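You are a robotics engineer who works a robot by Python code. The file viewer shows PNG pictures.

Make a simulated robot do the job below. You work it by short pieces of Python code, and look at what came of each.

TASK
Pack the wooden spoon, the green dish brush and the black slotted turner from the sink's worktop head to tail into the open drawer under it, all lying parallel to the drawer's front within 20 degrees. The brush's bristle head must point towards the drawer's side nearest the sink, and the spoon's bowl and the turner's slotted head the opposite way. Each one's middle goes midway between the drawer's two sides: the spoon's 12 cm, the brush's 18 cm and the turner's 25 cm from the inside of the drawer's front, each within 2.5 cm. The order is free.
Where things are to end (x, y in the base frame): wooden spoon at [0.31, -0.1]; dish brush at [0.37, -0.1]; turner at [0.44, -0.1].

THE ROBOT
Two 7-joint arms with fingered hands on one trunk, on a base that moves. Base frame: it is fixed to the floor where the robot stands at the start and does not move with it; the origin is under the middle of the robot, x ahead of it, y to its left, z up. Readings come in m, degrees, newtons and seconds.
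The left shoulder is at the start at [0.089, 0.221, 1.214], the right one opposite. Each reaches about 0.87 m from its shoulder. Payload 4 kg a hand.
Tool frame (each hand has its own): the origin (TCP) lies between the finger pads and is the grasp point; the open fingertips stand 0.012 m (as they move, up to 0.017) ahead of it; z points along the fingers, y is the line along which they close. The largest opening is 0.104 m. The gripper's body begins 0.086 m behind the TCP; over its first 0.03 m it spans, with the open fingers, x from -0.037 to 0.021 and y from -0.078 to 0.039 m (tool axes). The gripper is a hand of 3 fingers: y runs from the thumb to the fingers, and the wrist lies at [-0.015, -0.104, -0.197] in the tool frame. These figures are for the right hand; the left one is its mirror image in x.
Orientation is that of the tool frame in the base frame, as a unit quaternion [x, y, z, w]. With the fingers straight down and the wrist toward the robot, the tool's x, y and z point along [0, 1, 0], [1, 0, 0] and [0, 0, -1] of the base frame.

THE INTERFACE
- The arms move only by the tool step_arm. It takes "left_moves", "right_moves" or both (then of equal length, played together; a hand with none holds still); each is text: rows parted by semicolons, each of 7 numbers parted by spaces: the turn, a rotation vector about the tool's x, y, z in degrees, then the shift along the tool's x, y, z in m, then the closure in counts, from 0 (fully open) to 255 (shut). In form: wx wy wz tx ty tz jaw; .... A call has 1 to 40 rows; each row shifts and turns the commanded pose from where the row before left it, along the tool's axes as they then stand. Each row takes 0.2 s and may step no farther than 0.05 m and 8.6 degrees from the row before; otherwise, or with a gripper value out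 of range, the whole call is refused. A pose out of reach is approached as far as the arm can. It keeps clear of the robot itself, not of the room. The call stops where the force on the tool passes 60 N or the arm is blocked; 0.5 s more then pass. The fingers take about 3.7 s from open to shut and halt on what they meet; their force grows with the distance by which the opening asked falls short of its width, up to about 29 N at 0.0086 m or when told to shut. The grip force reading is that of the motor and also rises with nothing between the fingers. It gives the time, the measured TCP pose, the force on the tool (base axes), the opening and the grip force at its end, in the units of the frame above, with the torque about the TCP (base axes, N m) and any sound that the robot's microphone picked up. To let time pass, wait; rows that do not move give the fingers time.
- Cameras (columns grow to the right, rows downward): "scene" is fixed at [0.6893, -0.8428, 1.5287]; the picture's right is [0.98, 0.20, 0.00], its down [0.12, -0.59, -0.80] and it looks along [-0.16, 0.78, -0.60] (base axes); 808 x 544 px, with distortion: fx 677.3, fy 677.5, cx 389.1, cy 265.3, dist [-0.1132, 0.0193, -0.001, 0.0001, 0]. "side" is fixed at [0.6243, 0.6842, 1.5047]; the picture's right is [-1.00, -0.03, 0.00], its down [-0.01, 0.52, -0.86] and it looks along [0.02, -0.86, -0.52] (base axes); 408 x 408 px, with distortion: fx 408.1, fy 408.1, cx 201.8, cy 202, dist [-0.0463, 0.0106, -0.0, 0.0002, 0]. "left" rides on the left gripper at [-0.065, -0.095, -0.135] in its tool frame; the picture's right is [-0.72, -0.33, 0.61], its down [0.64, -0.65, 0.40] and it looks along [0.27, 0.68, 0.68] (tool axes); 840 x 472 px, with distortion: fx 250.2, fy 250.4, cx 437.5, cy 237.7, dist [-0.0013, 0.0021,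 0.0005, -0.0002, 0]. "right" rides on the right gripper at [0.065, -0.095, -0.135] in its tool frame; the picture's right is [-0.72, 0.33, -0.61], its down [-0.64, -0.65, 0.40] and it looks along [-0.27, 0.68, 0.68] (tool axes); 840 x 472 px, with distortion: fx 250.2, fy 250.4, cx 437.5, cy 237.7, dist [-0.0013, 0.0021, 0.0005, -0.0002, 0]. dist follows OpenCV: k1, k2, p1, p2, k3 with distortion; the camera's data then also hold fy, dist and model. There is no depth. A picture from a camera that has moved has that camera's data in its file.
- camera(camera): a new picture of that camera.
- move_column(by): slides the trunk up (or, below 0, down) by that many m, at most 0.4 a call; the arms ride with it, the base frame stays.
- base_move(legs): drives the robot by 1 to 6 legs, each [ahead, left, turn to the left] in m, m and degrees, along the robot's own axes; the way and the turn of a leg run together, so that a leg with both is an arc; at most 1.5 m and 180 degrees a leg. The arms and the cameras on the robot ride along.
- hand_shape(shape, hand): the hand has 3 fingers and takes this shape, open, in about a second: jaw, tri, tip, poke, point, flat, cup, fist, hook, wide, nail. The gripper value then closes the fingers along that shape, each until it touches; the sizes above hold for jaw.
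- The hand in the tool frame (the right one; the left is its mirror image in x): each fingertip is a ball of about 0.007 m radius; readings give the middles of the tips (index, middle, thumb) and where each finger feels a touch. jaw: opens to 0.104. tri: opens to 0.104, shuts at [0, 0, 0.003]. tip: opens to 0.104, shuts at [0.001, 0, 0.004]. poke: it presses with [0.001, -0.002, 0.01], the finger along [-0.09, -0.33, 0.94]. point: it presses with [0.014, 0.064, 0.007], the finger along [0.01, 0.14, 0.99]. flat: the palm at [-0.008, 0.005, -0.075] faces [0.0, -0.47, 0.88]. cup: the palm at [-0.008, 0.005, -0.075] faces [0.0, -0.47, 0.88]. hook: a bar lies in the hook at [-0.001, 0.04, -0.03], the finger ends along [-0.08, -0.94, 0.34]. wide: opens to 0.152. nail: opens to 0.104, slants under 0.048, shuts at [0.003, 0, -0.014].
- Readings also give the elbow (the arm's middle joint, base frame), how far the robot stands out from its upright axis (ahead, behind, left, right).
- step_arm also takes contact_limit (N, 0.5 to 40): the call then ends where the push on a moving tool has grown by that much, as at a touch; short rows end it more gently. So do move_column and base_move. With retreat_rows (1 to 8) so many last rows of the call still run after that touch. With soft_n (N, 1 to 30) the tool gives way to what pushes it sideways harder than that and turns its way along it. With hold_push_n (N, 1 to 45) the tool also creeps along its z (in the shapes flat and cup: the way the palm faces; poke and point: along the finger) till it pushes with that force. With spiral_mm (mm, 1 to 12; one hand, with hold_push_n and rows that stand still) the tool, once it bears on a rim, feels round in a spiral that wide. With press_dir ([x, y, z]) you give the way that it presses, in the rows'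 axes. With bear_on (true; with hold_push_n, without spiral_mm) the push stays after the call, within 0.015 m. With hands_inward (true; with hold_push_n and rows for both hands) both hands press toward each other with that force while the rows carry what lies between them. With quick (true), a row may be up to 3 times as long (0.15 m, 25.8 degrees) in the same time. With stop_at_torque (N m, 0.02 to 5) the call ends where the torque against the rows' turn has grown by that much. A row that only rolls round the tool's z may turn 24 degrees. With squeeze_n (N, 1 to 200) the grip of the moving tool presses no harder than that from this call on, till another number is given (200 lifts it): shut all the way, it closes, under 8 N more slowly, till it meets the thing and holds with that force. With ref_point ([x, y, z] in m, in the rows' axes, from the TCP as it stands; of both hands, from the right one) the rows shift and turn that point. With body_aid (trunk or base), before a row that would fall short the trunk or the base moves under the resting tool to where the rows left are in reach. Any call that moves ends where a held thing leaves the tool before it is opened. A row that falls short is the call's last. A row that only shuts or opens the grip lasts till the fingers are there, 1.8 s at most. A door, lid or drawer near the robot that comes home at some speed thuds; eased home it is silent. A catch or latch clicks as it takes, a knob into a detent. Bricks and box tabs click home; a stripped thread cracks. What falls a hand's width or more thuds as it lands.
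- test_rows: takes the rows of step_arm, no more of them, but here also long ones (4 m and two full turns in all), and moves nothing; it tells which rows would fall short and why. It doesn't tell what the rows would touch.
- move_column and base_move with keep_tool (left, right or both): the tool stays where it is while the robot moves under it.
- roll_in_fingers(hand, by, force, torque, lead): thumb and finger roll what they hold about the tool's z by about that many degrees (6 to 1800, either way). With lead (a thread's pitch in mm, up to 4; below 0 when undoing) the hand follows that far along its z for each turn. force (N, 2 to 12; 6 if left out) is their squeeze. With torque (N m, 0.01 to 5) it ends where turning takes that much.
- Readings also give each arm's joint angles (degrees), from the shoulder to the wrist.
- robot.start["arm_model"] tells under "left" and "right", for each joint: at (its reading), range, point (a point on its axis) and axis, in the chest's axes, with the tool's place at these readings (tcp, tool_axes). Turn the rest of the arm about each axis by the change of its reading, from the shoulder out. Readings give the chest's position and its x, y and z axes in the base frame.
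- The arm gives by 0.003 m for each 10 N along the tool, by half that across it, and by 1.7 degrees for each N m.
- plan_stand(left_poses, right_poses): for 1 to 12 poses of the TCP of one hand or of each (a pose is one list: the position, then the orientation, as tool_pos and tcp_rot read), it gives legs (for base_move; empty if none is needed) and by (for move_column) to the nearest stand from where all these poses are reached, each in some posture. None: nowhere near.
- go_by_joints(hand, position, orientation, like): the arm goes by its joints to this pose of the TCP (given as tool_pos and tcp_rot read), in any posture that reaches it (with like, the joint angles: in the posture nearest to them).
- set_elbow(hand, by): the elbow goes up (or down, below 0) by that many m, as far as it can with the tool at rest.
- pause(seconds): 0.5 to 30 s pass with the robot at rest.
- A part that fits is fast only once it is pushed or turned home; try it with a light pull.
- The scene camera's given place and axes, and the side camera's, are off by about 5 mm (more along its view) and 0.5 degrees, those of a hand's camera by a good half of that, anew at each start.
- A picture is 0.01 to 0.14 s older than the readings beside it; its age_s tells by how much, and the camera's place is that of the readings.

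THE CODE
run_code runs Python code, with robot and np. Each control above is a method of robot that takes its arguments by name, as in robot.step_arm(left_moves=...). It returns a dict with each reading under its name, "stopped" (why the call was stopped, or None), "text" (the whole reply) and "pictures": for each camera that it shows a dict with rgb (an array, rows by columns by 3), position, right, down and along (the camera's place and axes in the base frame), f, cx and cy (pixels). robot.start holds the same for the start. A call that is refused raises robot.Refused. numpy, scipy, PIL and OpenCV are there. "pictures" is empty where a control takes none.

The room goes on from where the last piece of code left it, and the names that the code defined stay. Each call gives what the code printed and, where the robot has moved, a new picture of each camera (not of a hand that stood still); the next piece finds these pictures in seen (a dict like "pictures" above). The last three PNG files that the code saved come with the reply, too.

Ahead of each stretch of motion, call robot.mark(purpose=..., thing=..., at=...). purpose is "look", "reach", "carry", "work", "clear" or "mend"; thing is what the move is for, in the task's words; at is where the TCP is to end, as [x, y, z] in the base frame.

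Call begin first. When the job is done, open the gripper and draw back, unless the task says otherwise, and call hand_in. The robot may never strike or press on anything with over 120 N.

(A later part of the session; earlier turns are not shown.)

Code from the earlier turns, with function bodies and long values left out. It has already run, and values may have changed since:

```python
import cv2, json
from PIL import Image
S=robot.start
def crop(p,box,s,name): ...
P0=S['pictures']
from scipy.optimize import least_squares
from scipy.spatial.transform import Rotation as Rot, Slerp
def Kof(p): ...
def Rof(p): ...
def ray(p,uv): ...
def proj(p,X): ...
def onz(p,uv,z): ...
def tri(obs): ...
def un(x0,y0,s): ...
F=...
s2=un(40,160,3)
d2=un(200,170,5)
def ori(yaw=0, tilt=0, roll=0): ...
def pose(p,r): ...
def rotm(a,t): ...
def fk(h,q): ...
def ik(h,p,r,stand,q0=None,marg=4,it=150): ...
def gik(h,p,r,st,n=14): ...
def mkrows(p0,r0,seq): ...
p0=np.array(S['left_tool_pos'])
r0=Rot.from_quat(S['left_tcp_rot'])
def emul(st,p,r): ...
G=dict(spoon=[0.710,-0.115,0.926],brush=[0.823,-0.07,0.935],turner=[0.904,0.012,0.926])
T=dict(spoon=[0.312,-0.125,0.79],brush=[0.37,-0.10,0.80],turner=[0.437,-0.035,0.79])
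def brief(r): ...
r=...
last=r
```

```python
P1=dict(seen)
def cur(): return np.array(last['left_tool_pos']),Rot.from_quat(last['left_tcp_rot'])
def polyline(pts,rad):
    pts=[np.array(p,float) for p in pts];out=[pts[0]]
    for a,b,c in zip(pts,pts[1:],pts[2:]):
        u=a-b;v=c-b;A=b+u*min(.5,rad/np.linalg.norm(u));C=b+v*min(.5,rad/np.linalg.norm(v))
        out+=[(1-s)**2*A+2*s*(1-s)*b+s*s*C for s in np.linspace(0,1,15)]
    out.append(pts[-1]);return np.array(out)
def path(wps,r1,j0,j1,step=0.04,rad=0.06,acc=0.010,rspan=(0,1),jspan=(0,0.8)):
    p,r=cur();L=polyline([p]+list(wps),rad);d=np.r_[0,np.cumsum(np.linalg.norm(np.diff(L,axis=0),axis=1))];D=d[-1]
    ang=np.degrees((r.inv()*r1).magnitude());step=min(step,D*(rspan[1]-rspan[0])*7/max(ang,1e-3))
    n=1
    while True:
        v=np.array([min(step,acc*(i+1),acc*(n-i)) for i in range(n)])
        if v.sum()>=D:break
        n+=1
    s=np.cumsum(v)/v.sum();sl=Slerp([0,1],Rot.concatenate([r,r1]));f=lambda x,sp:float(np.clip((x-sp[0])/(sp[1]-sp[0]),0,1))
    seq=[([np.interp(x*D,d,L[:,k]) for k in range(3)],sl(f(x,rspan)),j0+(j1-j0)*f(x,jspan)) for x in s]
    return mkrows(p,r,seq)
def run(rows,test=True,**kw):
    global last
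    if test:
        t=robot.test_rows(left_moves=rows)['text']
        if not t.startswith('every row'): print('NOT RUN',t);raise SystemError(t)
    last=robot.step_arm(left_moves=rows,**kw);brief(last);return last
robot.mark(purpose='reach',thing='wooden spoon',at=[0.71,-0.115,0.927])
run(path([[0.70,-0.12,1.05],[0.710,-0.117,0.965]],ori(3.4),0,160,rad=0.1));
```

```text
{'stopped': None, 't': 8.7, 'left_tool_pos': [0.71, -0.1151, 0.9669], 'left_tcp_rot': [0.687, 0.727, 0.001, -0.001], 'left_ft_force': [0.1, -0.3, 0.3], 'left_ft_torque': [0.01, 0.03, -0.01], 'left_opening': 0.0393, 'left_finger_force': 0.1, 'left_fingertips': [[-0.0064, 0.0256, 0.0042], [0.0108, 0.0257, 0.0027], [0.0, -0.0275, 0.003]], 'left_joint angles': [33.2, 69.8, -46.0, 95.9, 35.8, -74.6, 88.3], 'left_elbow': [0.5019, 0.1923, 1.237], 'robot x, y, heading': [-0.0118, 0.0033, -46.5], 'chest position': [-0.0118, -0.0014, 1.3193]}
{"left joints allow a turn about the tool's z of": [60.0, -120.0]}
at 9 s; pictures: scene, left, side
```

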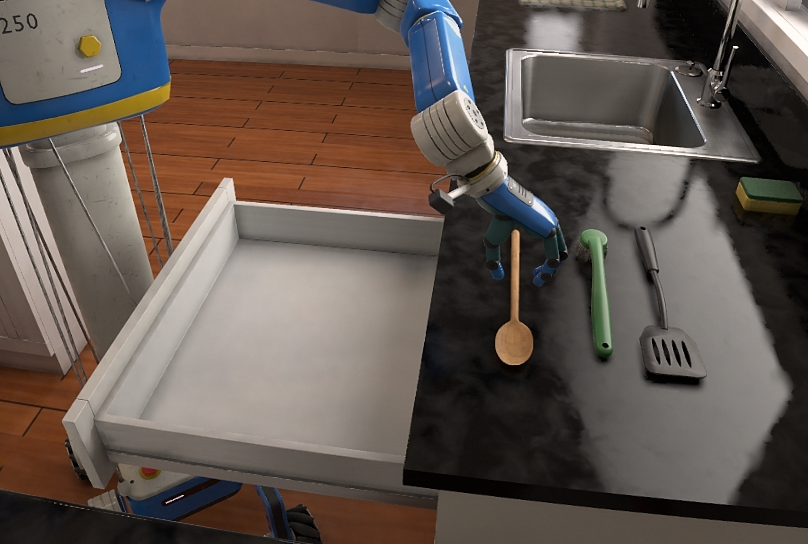

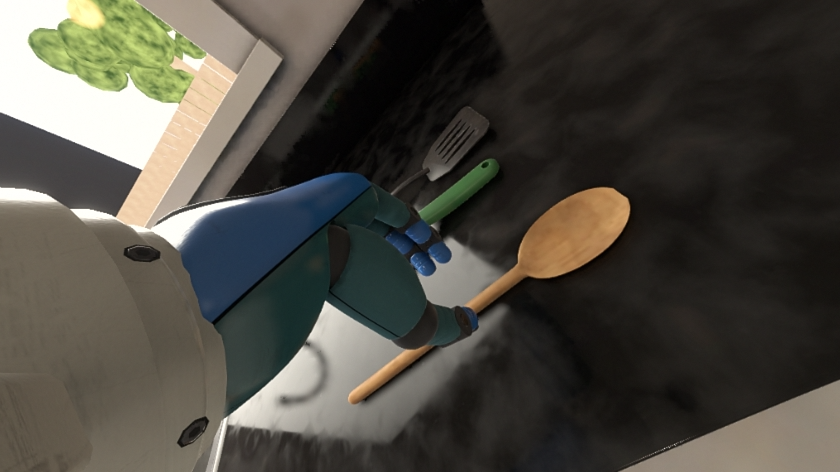

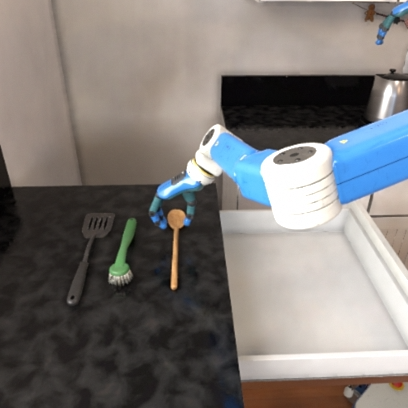

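```python
P2=dict(seen);L2=last
def tips(r,h='left'): return np.array(r[h+'_tool_pos'])+Rot.from_quat(r[h+'_tcp_rot']).apply(np.array(r[h+'_fingertips']))
def cropm(p,box,s,name,pts=()):
    im=Image.fromarray(np.asarray(p['rgb']).astype(np.uint8)).crop(box);a=np.array(im.resize((im.width*s,im.height*s),Image.BICUBIC))
    if len(pts):
        for u,v in proj(p,np.array(pts)):
            cv2.circle(a,(int(round((u+.5-box[0])*s-.5)),int(round((v+.5-box[1])*s-.5))),3,(255,0,0),-1)
    Image.fromarray(a).save(name)
pts=list(tips(last))+[[0.7006,0.0564,0.923],[0.712,-0.1526,0.925],[0.8287,-0.1818,0.9301]]
cropm(P2['left'],(330,90,650,420),4,'a.png',pts)
cropm(P2['scene'],(470,215,620,375),7,'b.png',pts)
cropm(P2['side'],(120,185,220,300),9,'c.png',pts)
```

```text
at 9 s; pictures: a.png, b.png, c.png
```

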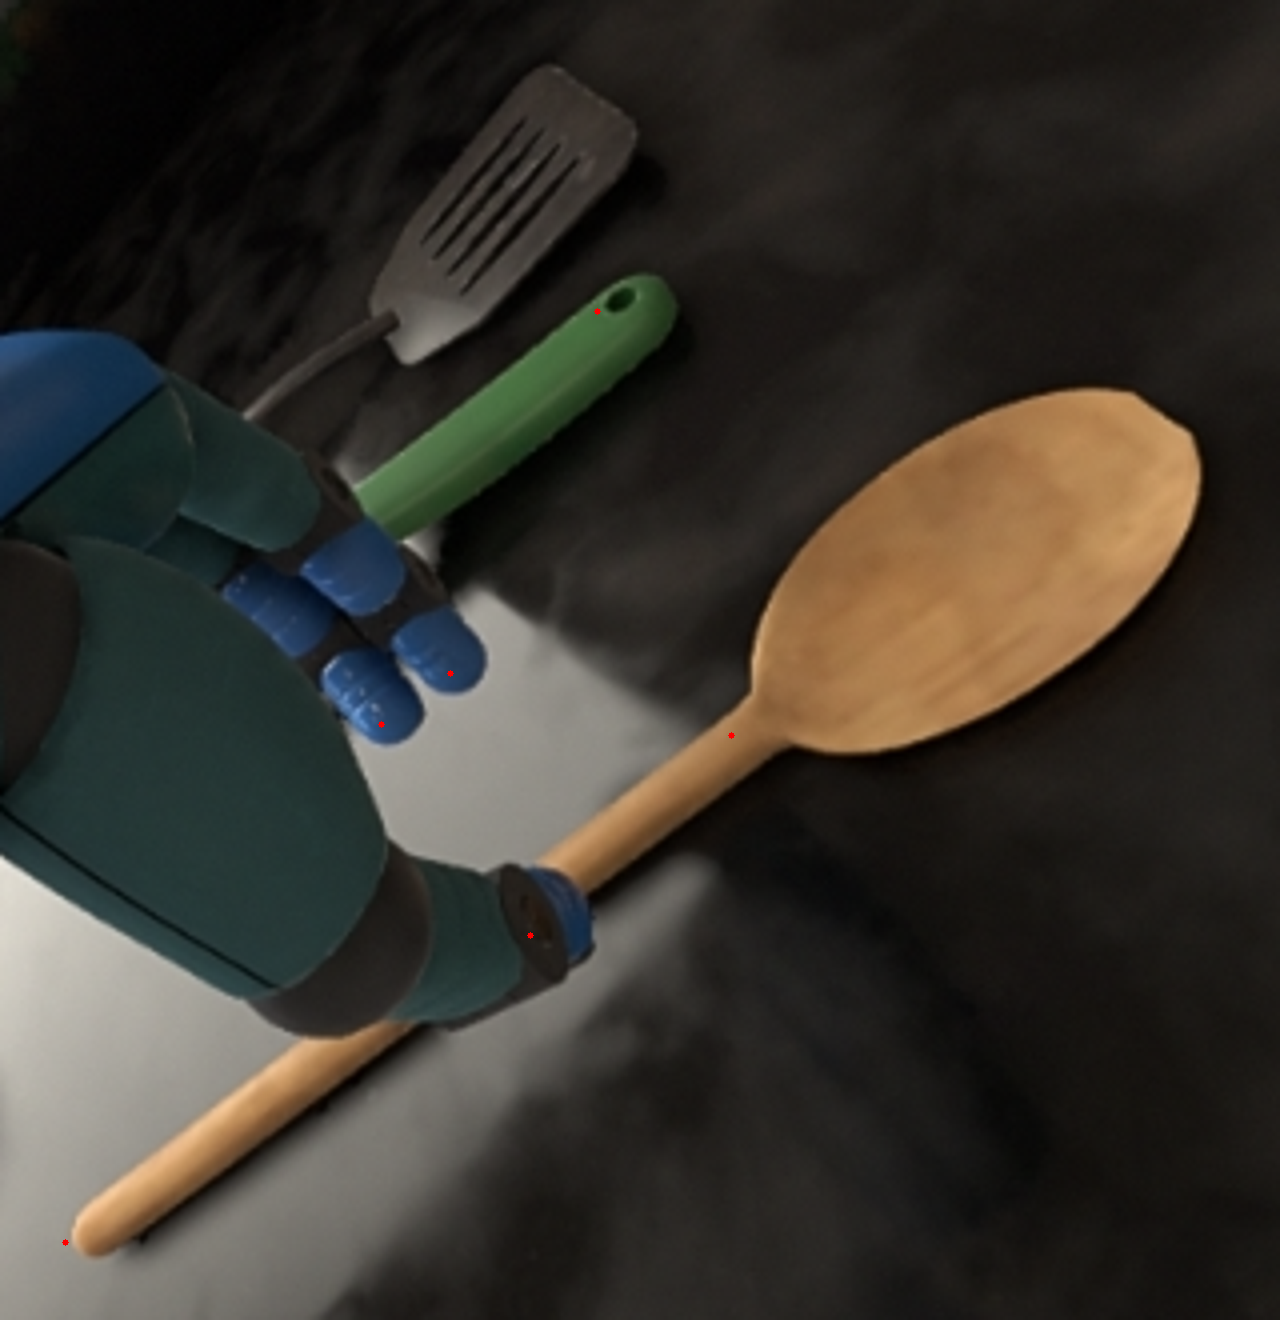

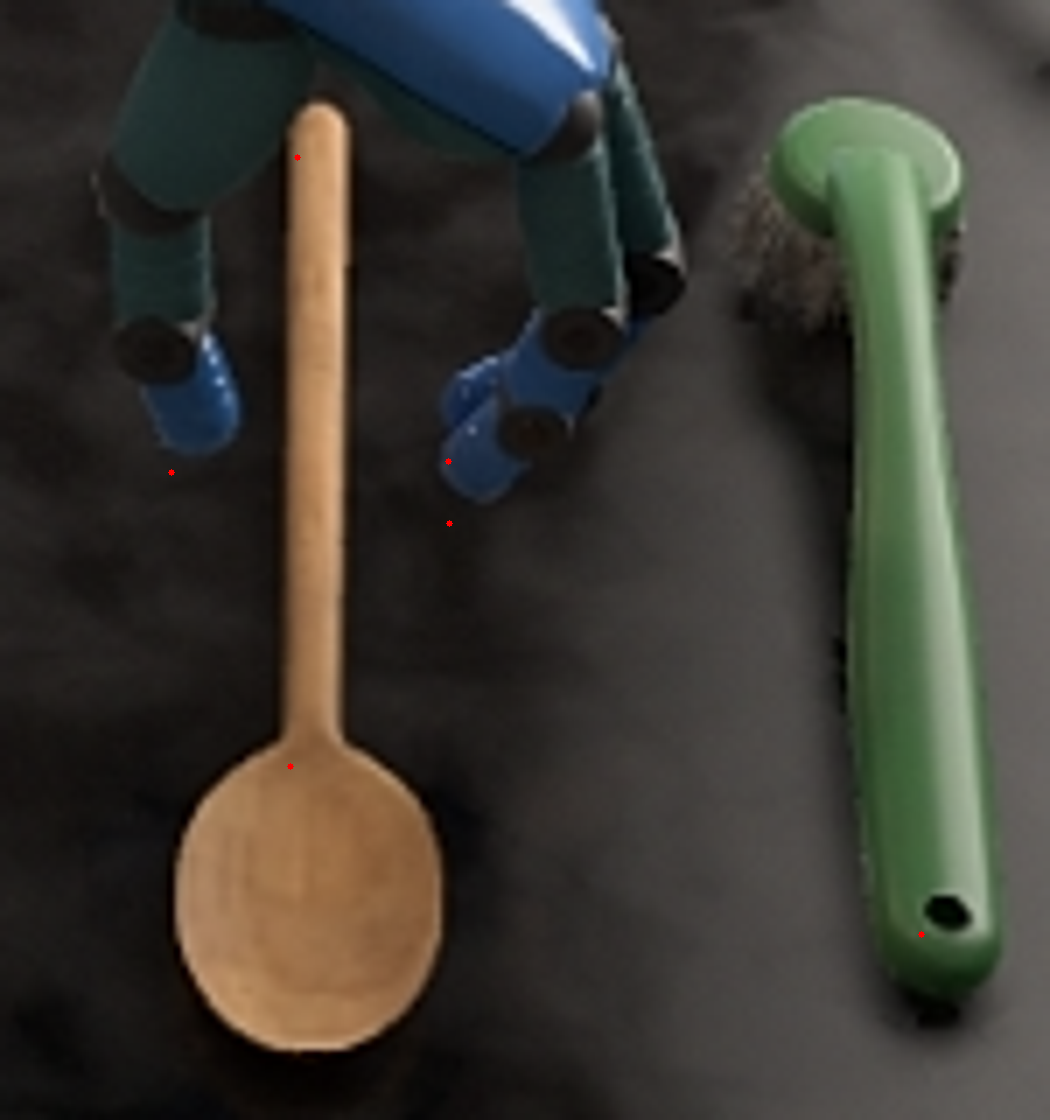

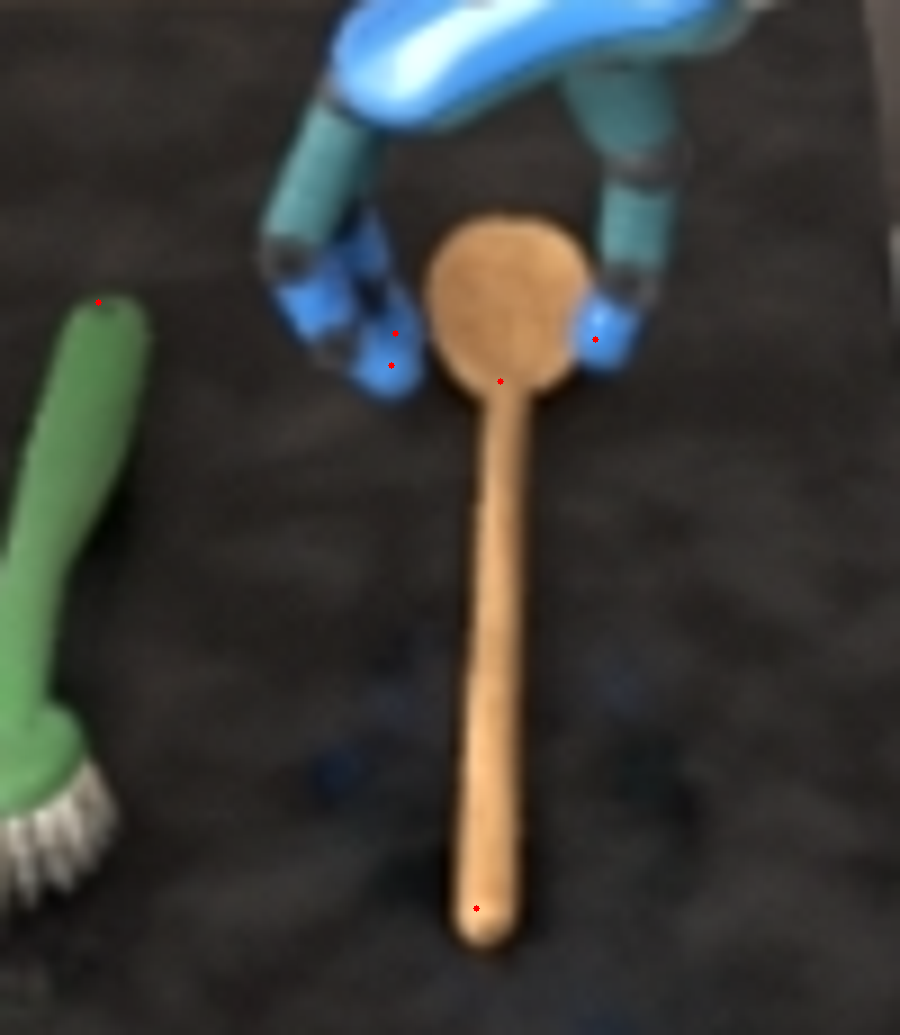

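```python
la=un(330,90,4);sb=un(470,215,7);dc=un(120,185,9)
OBS=[(k,c,P0[c],uv) for k,v in F.items() for c,uv in v.items()]
OBS+=[(k,'left',P2['left'],la(*uv)) for k,uv in {'brush hole':(620,299),'spoon end':(97,1232),'spoon neck':(771,716),'turner neck':(392,319),'turner corner near':(636,127),'turner corner far':(548,66),'spoon tip':(1163,412)}.items()]
t2=tips(L2);t0l=tips(S);t0r=tips(S,'right')
KN=[('left',P2['left'],t2[0],la(453,659)),('left',P2['left'],t2[1],la(389,709)),('left',P2['left'],t2[2],la(550,918)),
('scene',P2['scene'],t2[0],sb(480,462)),('scene',P2['scene'],t2[1],sb(478,400)),('scene',P2['scene'],t2[2],sb(200,413)),
('side',P2['side'],t2[1],dc(391,368)),('side',P2['side'],t2[2],dc(601,342)),
('side',P0['side'],t0l[1],d2(187,343)),('side',P0['side'],t0l[2],d2(557,320)),
('scene',P0['scene'],t0r[1],s2(914,135)),('scene',P0['scene'],t0r[2],s2(583,73))]
CN=['scene','side','left','right']
def corr(p,x):
    q=dict(p);R=Rof(p);u,_,vt=np.linalg.svd(R);R=u@vt
    q['position']=np.array(p['position'])+R.T@x[:3];R2=Rot.from_rotvec(x[3:]).as_matrix()@R
    q['right'],q['down'],q['along']=R2;return q
def bundle():
    global CX,PT
    names=sorted({o[0] for o in OBS});X0=[tri([(o[2],o[3]) for o in OBS if o[0]==n])[0] for n in names]
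    def res(x):
        cx={c:x[6*i:6*i+6] for i,c in enumerate(CN)};X=dict(zip(names,x[24:].reshape(-1,3)));r=[]
        for k,c,p,uv in OBS:r+=list((proj(corr(p,cx[c]),X[k])[0]-uv)/0.6)
        for c,p,Y,uv in KN:r+=list((proj(corr(p,cx[c]),Y)[0]-uv)/(1.2 if c=='left' else 0.7))
        for c in CN:
            s=1 if c in('scene','side') else .6
            r+=list(cx[c]/(s*np.array([.005,.005,.008,.009,.009,.009])))
        return np.array(r)
    o=least_squares(res,np.r_[np.zeros(24),np.ravel(X0)],loss='soft_l1',x_scale=0.01)
    CX={c:o.x[6*i:6*i+6] for i,c in enumerate(CN)};PT=dict(zip(names,o.x[24:].reshape(-1,3)))
    print('rms',np.sqrt(np.mean(o.fun**2)),np.abs(o.fun).max())
    for c in CN:print(c,CX[c].round(4))
    for n in names:print(n,PT[n].round(4))
bundle()
C=lambda P,c:corr(P[c],CX[c])
cs,cd=C(P0,'scene'),C(P0,'side')
print('counter corner',tri([(cs,s2(1090,928)),(cd,d2(78,68)),(C(P1,'left'),(501,261))]))
for z in (0.77,0.78,0.79):
    print(z,'floor',onz(cs,s2(596,237),z).round(3),onz(cs,s2(298,775),z).round(3),onz(cs,s2(1190,288),z).round(3),onz(cd,d2(720,312),z).round(3),onz(cd,d2(1035,890),z).round(3))
for z in (0.84,0.85,0.86):
    print(z,'rim',[onz(cs,s2(*q),z).round(3) for q in [(582,135),(1208,186),(190,765),(1090,887)]],[onz(cd,d2(*q),z).round(3) for q in [(745,203),(105,215),(192,930),(1035,900)]])
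```

```text
rms 0.8218408094176798 3.917633671785173
scene [-0.0022  0.006   0.0066  0.0076  0.0024  0.0065]
side [-0.0003 -0.0008  0.0005  0.0003  0.0006 -0.0018]
left [-0.0033  0.0025  0.0005  0.0018 -0.0086 -0.0026]
right [ 0.0001  0.0009 -0.0003  0.0022 -0.0001 -0.0015]
brush head top [0.8163 0.0277 0.9455]
brush hole [ 0.8289 -0.1854  0.9253]
spoon end [0.7001 0.0541 0.9169]
spoon neck [ 0.7121 -0.1569  0.9193]
spoon tip [ 0.7163 -0.241   0.9221]
turner collar [ 0.9045 -0.0109  0.9252]
turner corner far [ 0.9513 -0.2155  0.9219]
turner corner near [ 0.8811 -0.2183  0.9226]
turner hole [0.8988 0.0981 0.9262]
turner neck [ 0.9125 -0.125   0.9149]
counter corner (array([ 0.60890875, -0.40903439,  0.90713971]), [array([-2.6,  0.2]), array([1. , 1.3]), array([-3. , -1.1])])
0.77 floor [0.183 0.137 0.77 ] [ 0.211 -0.311  0.77 ] [0.564 0.164 0.77 ] [ 0.21 -0.36  0.77] [0.188 0.08  0.77 ]
0.78 floor [0.189 0.124 0.78 ] [ 0.217 -0.318  0.78 ] [0.566 0.151 0.78 ] [ 0.216 -0.346  0.78 ] [0.194 0.088 0.78 ]
0.79 floor [0.196 0.111 0.79 ] [ 0.223 -0.325  0.79 ] [0.567 0.138 0.79 ] [ 0.221 -0.332  0.79 ] [0.2   0.096 0.79 ]
0.84 rim [array([0.178, 0.148, 0.84 ]), array([0.57 , 0.175, 0.84 ]), array([ 0.206, -0.367,  0.84 ]), array([ 0.6  , -0.341,  0.84 ])] [array([ 0.203, -0.377,  0.84 ]), array([ 0.595, -0.355,  0.84 ]), array([0.568, 0.161, 0.84 ]), array([0.232, 0.142, 0.84 ])]
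0.85 rim [array([0.186, 0.134, 0.85 ]), array([0.572, 0.16 , 0.85 ]), array([ 0.213, -0.374,  0.85 ]), array([ 0.601, -0.348,  0.85 ])] [array([ 0.209, -0.361,  0.85 ]), array([ 0.595, -0.34 ,  0.85 ]), array([0.569, 0.169, 0.85 ]), array([0.238, 0.151, 0.85 ])]
0.86 rim [array([0.193, 0.119, 0.86 ]), array([0.574, 0.145, 0.86 ]), array([ 0.22 , -0.381,  0.86 ]), array([ 0.602, -0.356,  0.86 ])] [array([ 0.215, -0.345,  0.86 ]), array([ 0.596, -0.324,  0.86 ]), array([0.57 , 0.177, 0.86 ]), array([0.244, 0.159, 0.86 ])]
at 9 s; pictures: none, as the robot has not moved
```

```python
def descend(goal,r1,j,extra,fine=0.001,limit=2.5,coarse=0.005,**kw):
    p,r=cur();goal=np.array(goal,float);n=max(1,int(np.ceil(np.linalg.norm(goal-p)/coarse)));sl=Slerp([0,1],Rot.concatenate([r,r1]))
    seq=[(p+(goal-p)*(i+1)/n,sl((i+1)/n),j) for i in range(n)]+[(goal-[0,0,fine*(i+1)],r1,j) for i in range(int(round(extra/fine)))]
    return run(mkrows(p,r,seq),contact_limit=limit,**kw)
robot.mark(purpose='reach',thing='wooden spoon',at=[0.7105,-0.116,0.922])
r=descend([0.7105,-0.1151,0.927],ori(3.4),160,0.012);print(r['text'][:400])
cropm(r['pictures']['left'],(330,130,700,440),3,'a.png')
cropm(r['pictures']['scene'],(470,215,620,375),6,'b.png')
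```

```text
{'stopped': "stopped in row 16 (left hand): the force on the tool changed by as much as was asked; the commanded pose now lies on the row's line, as far along as the tool got", 't': 12.3, 'left_tool_pos': [0.7101, -0.1159, 0.922], 'left_tcp_rot': [0.687, 0.727, 0.0, 0.003], 'left_ft_force': [0.1, 0.5, 1.1], 'left_ft_torque': [0.02, 0.03, 0.03], 'left_opening': 0.0396, 'left_finger_force': 0.1, 'left_fingertips': [[-0.0064, 0.0256, 0.0042], [0.0108, 0.0257, 0.0027], [0.0, -0.0275, 0.003]], 'left_joint angles': [31.7, 66.1, -48.8, 91.3, 32.0, -70.1, 90.3], 'left_elbow': [0.4948, 0.1809, 1.2187], 'robot x, y, heading': [-0.0118, 0.0033, -46.5], 'chest position': [-0.0114, -0.0007, 1.3206]}
{'left_touch': [[-0.0085, 0.0277, 0.0124], None, [-0.0039, -0.03, 0.0126]], "left joints allow a turn about the tool's z of": [50.0, -100.0], 'stopped in row 16 (left hand)': "the force on the tool changed by as much as was asked; the commanded pose now lies on the row's line, as far along as the tool got"}
t: 12.3
left_tool_pos: [0.7101, -0.1159, 0.922]
left_tcp_rot: [0.687, 0.727, 0.0, 0.003]
left_ft_force: [0.1, 0.5, 1.1]
left_ft_torque: [0.02, 0.03, 0.03]
left_opening: 0.0396
left_finger_force: 0.1
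left_shape: jaw
left_fingertips: [[-0.0064, 0.0256, 0.0042], [0.0108, 0.0257, 0.0027], [0.0, -0.0275, 0.003]]
left_touch: [[-0.0085, 0.0277, 0.0124], -, [-0.0039, -0.03, 0.0126]]
left_joint angles: [31
Traceback (most recent call last):
  File "code14", line 7, in <module>
    cropm(r['pictures']['left'],(330,130,700,440),3,'a.png')
          ~~~~~~~~~~~~~^^^^^^^^
KeyError: 'left'
at 12 s; pictures: scene, left, side
```

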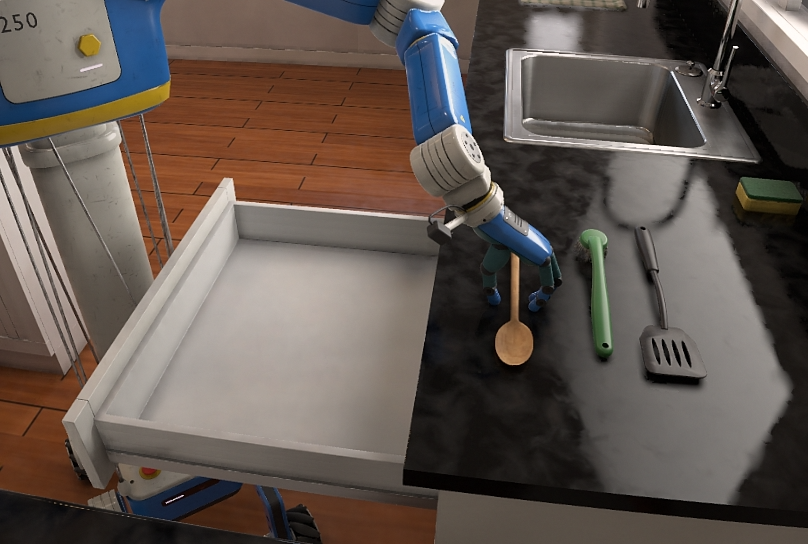

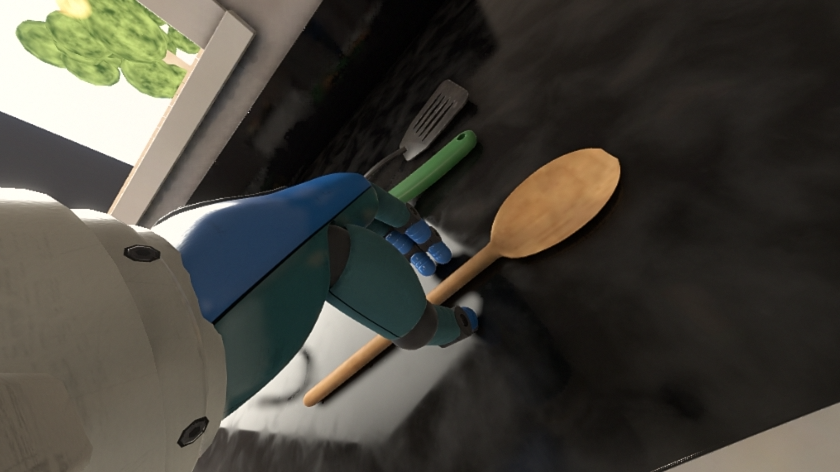

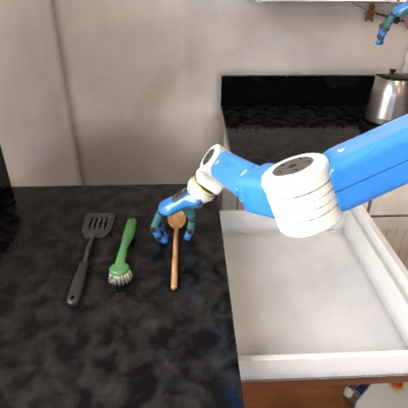

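```python
P3=dict(seen);L3=last
r=run('0 0 0 0 0 -0.0006 175; 0 0 0 0 0 0 255; 0 0 0 0 0 0 255',test=False,squeeze_n=10)
def pic(c): return robot.camera(camera=c)['pictures'][c]
cropm(pic('left'),(280,130,650,440),3,'a.png')
cropm(pic('scene'),(470,215,620,375),6,'b.png')
```

```text
{'stopped': 'stopped in row 1 (left hand): the held thing left the tool; the commanded pose is now the measured one', 't': 13.2, 'left_tool_pos': [0.7106, -0.1157, 0.9225], 'left_tcp_rot': [0.688, 0.726, 0.0, 0.003], 'left_ft_force': [0.3, -0.3, 0.2], 'left_ft_torque': [-0.02, -0.03, 0.01], 'left_opening': 0.0303, 'left_finger_force': 0.2, 'left_fingertips': [[-0.0062, 0.0198, 0.0028], [0.0112, 0.0233, 0.0029], [0.0004, -0.0178, 0.0021]], 'left_joint angles': [31.7, 66.2, -48.8, 91.3, 32.0, -70.0, 90.2], 'left_elbow': [0.4952, 0.1837, 1.216], 'robot x, y, heading': [-0.0118, 0.0033, -46.5], 'chest position': [-0.011, -0.0007, 1.3205]}
{"left joints allow a turn about the tool's z of": [50.0, -100.0], 'stopped in row 1 (left hand)': 'the held thing left the tool; the commanded pose is now the measured one'}
at 13 s; pictures: scene, left, side, a.png, b.png
```

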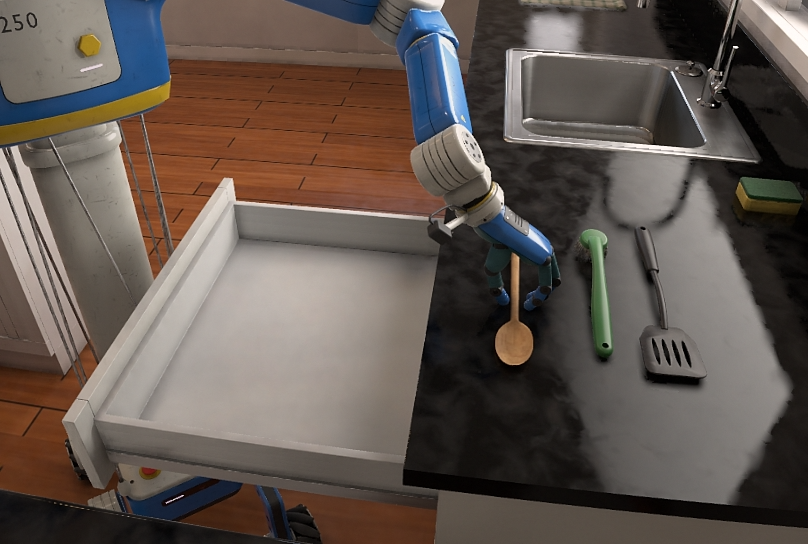

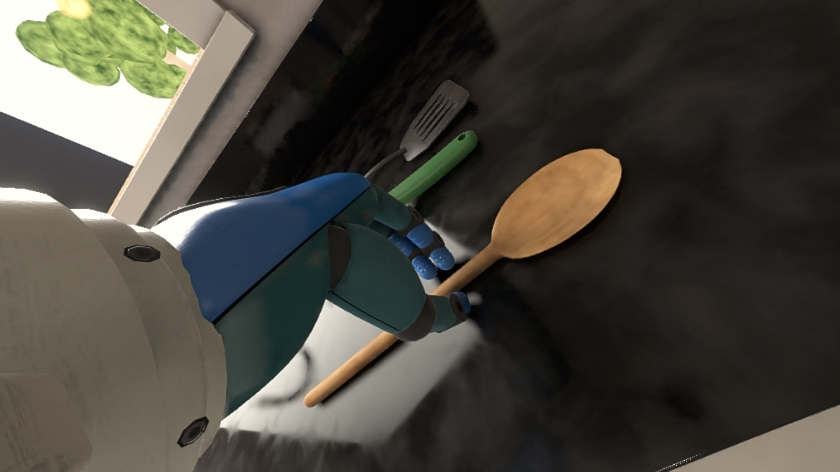

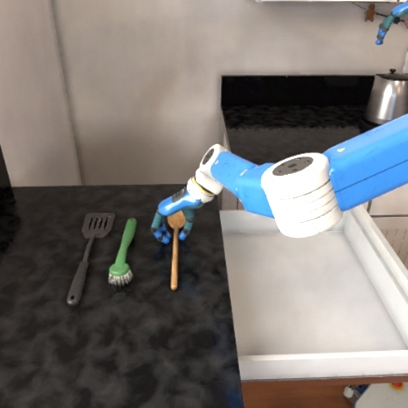

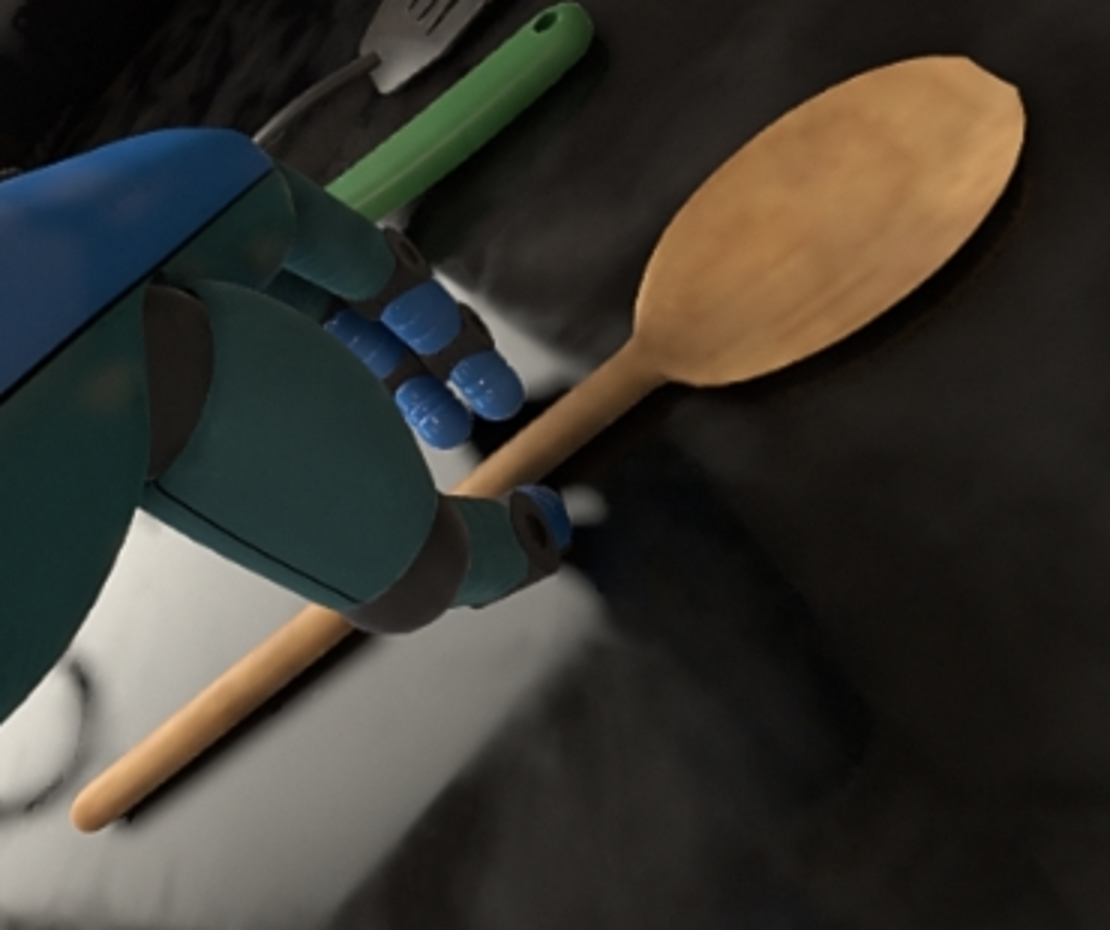

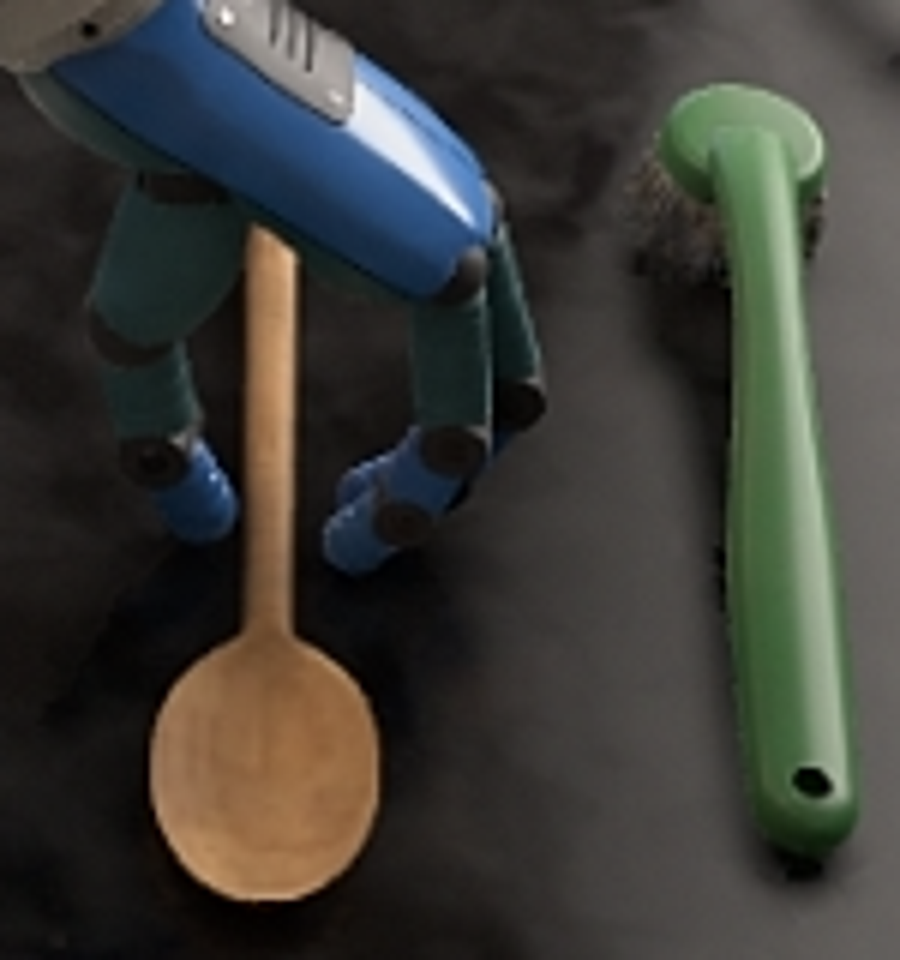

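```python
r=run('0 0 0 0 0 0 255; 0 0 0 0 0 0 255',test=False,squeeze_n=10)
cropm(pic('left'),(280,130,650,440),3,'a.png')
cropm(pic('scene'),(470,215,620,375),6,'b.png')
```

```text
{'stopped': None, 't': 15.8, 'left_tool_pos': [0.7112, -0.116, 0.9222], 'left_tcp_rot': [0.688, 0.726, -0.001, 0.003], 'left_ft_force': [0.1, -0.3, 3.3], 'left_ft_torque': [0.0, 0.01, -0.02], 'left_opening': 0.0061, 'left_finger_force': 10.0, 'left_fingertips': [[-0.0059, 0.0081, 0.0043], [0.0109, 0.0078, 0.0038], [0.0004, -0.0133, 0.0026]], 'left_joint angles': [31.8, 66.2, -48.8, 91.2, 32.0, -69.9, 90.1], 'left_elbow': [0.4952, 0.1837, 1.216], 'robot x, y, heading': [-0.0118, 0.0033, -46.5], 'chest position': [-0.0115, -0.0007, 1.3206]}
{'left_mean force': [-0.05, -0.07, 0.61], 'left_touch': [[-0.0065, 0.0032, 0.0041], [0.0101, 0.0026, 0.0051], [0.0, -0.0083, 0.0033]], 'right_mean force': [0.05, -0.03, 0.0], "left joints allow a turn about the tool's z of": [50.0, -100.0]}
at 16 s; pictures: scene, left, side, a.png, b.png
```

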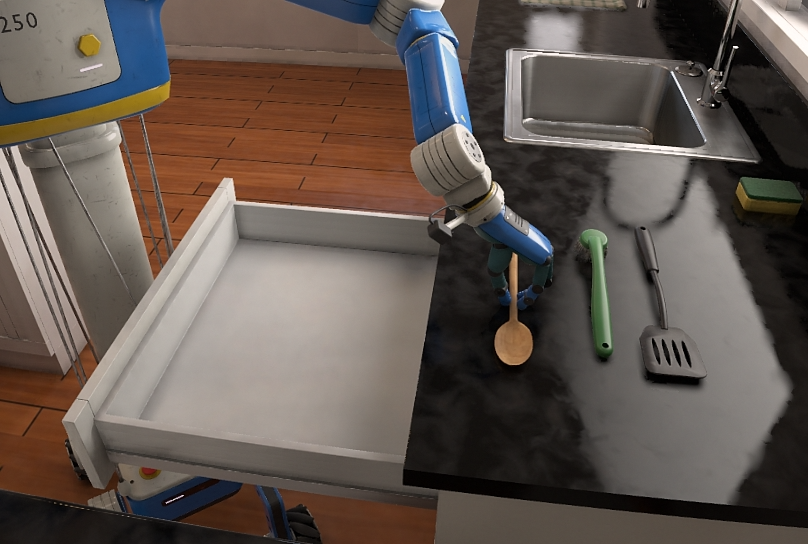

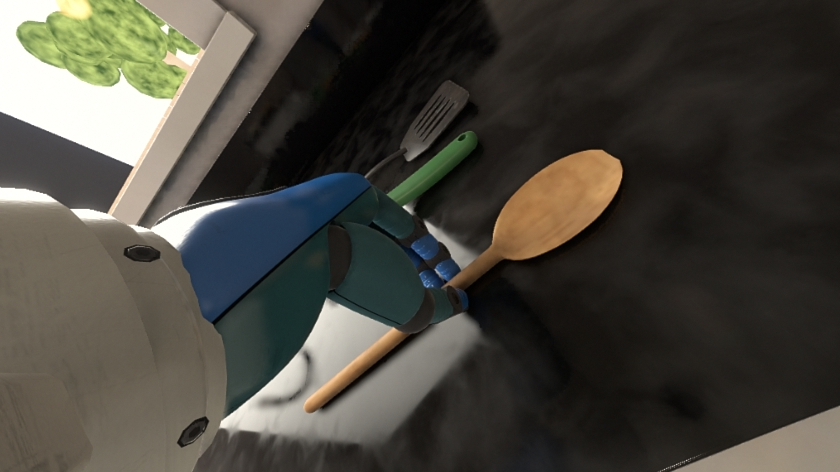

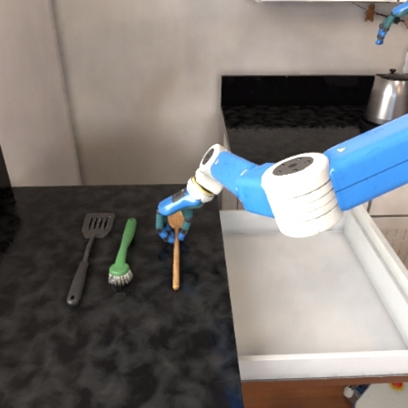

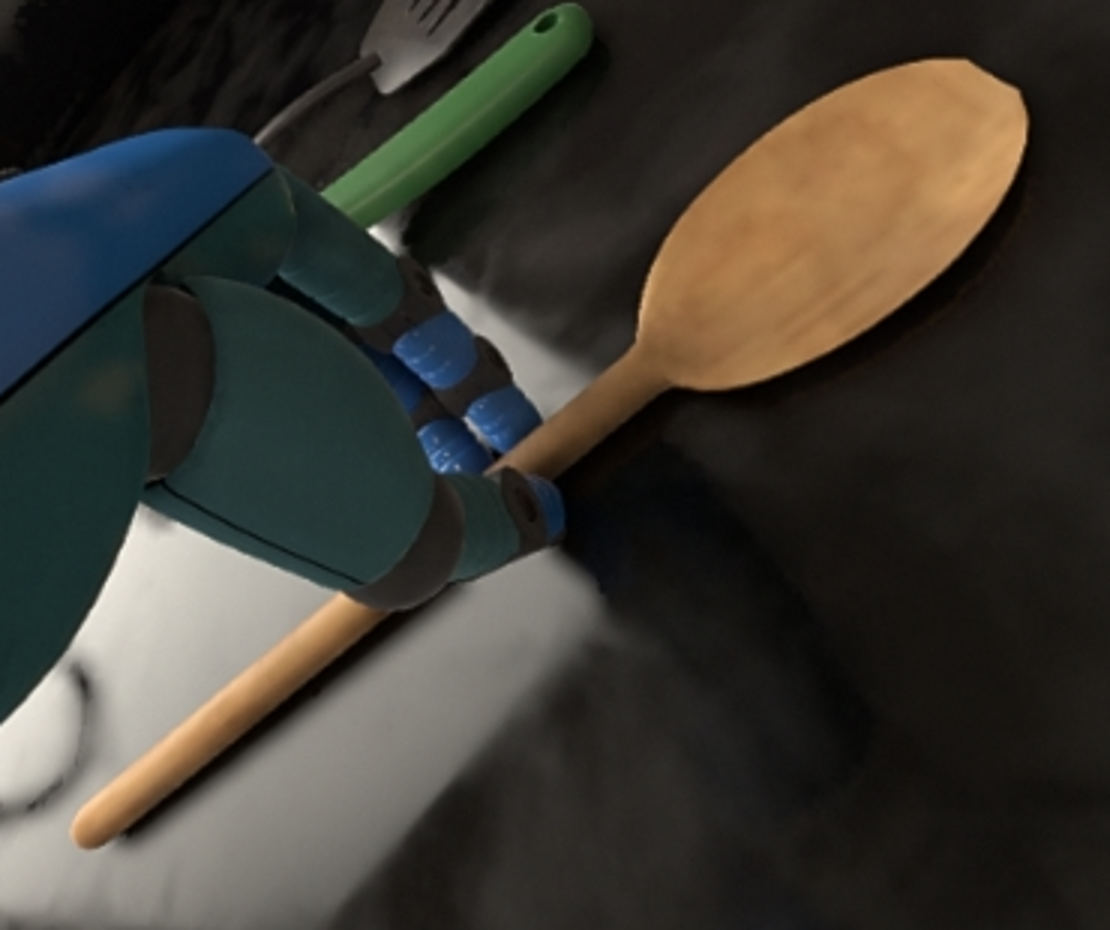

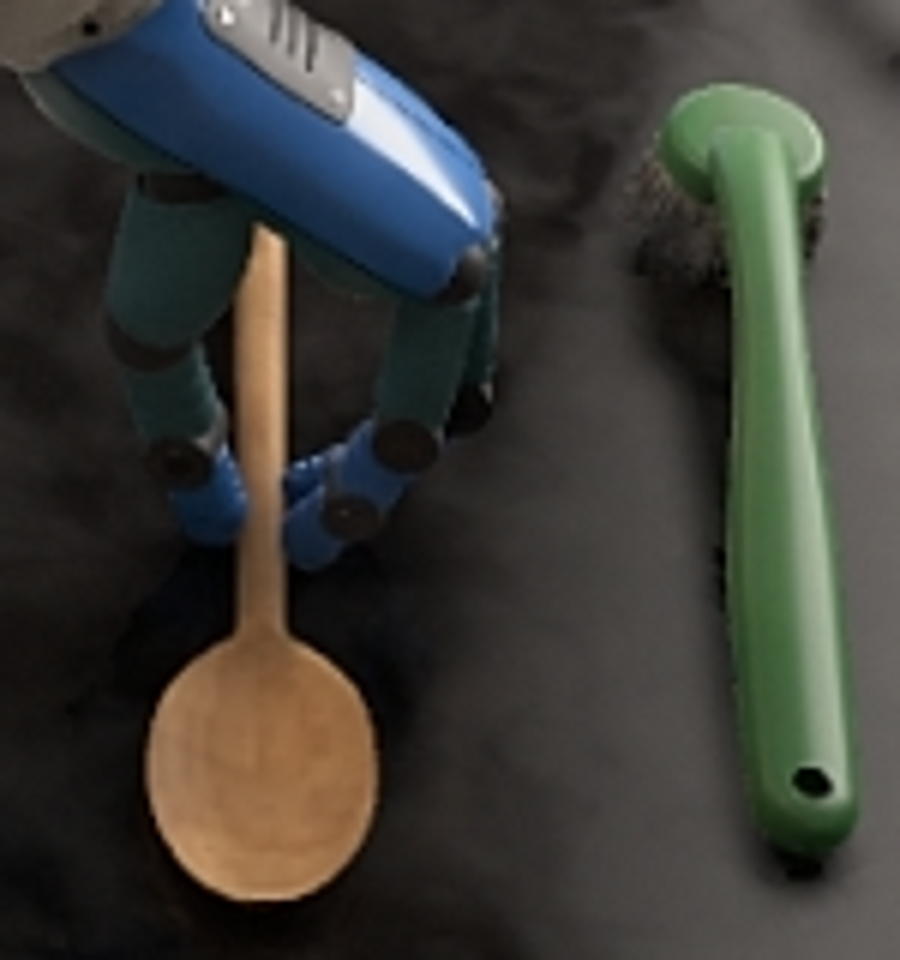

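```python
P4=dict(seen);L4=last
robot.mark(purpose='carry',thing='wooden spoon',at=[0.3165,-0.1273,0.78])
p,_=cur()
run(path([[p[0],p[1],0.985],[0.53,-0.122,0.975],[0.3165,-0.1273,0.86],[0.3165,-0.1273,0.805]],ori(3.0),255,255,step=0.035,rad=0.06,acc=0.006));
```

```text
{'stopped': 'stopped in row 4 (left hand): the held thing left the tool; the commanded pose is now the measured one', 't': 16.9, 'left_tool_pos': [0.7031, -0.1157, 0.9665], 'left_tcp_rot': [0.688, 0.726, 0.0, 0.004], 'left_ft_force': [-0.1, -0.4, -0.4], 'left_ft_torque': [0.0, 0.0, 0.03], 'left_opening': 0.0001, 'left_finger_force': 3.5, 'left_fingertips': [[-0.0062, 0.0053, 0.0043], [0.0119, 0.0025, 0.0043], [0.0002, -0.0076, 0.0032]], 'left_joint angles': [32.6, 70.1, -46.1, 97.4, 35.4, -74.7, 89.6], 'left_elbow': [0.4991, 0.1919, 1.2362], 'robot x, y, heading': [-0.0117, 0.0033, -46.5], 'chest position': [-0.0115, -0.0006, 1.3205]}
{"left joints allow a turn about the tool's z of": [60.0, -120.0], 'stopped in row 4 (left hand)': 'the held thing left the tool; the commanded pose is now the measured one'}
at 17 s; pictures: scene, left, side
```

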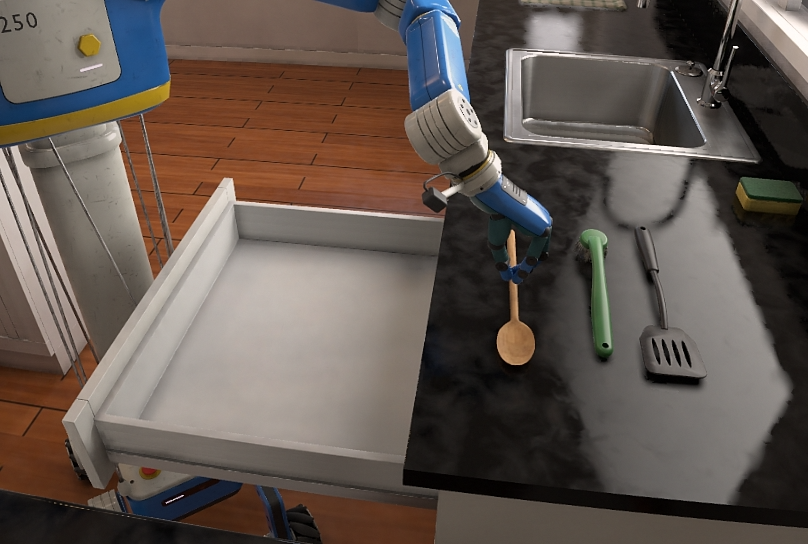

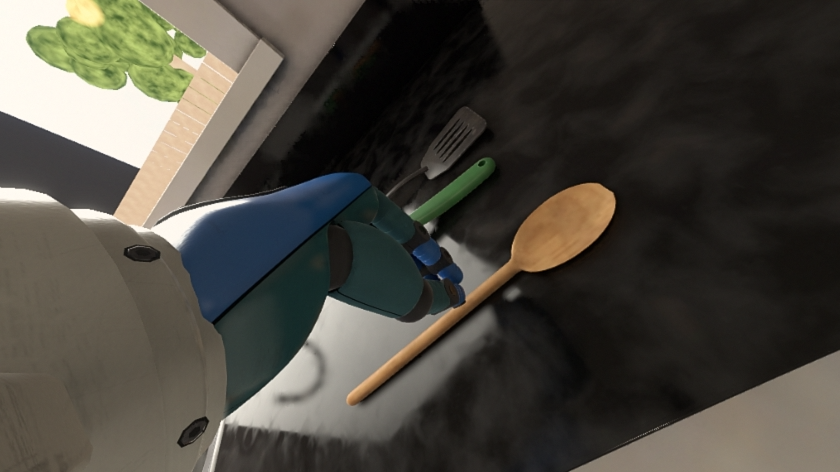

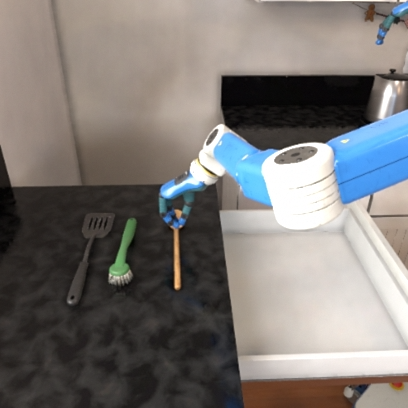

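```python
P5=dict(seen)
def spoon_mask(p):
    h=cv2.cvtColor(np.asarray(p['rgb']).astype(np.uint8),cv2.COLOR_RGB2HSV)
    return (h[...,0]>8)&(h[...,0]<22)&(h[...,1]>85)&(h[...,2]>95)
cl=C(P5,'left')
e=onz(cl,(352.5,399),0.9165);nk=onz(cl,(517,263.5),0.919);tp=onz(cl,(607,187),0.922);print(e,nk,tp,np.degrees(np.arctan2(nk[0]-e[0],e[1]-nk[1])))
print(onz(C(P5,'side'),(177.5,287),0.9165),onz(C(P5,'scene'),(515,320),0.919))
robot.mark(purpose='mend',thing='wooden spoon',at=[0.709,-0.11,0.915])
last=robot.hand_shape(shape='nail',hand='left');brief(last)
cropm(P5['left'],(330,130,650,420),4,'a.png')
```

```text
[0.69278457 0.05381467 0.9165    ] [ 0.71224953 -0.15751155  0.919     ] [ 0.7202826  -0.24092381  0.922     ] 5.262584302962405
[0.69175562 0.0526638  0.9165    ] [ 0.71295719 -0.15468409  0.919     ]
{'stopped': None, 't': 17.8, 'left_tool_pos': [0.7033, -0.1159, 0.9664], 'left_tcp_rot': [0.687, 0.727, 0.0, 0.003], 'left_ft_force': [-0.7, -0.6, 0.5], 'left_ft_torque': [0.0, 0.02, -0.02], 'left_opening': 0.0943, 'left_finger_force': 0.0, 'left_fingertips': [[-0.0012, 0.0527, 0.0049], [0.0091, -0.0054, -0.044], [0.0003, -0.0555, 0.0033]], 'left_joint angles': [32.6, 70.0, -46.0, 97.4, 35.5, -74.8, 89.5], 'left_elbow': [0.4991, 0.1919, 1.2362], 'robot x, y, heading': [-0.0118, 0.0033, -46.5], 'chest position': [-0.011, -0.0008, 1.3205]}
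{}
at 18 s; pictures: scene, left, side, a.png
```

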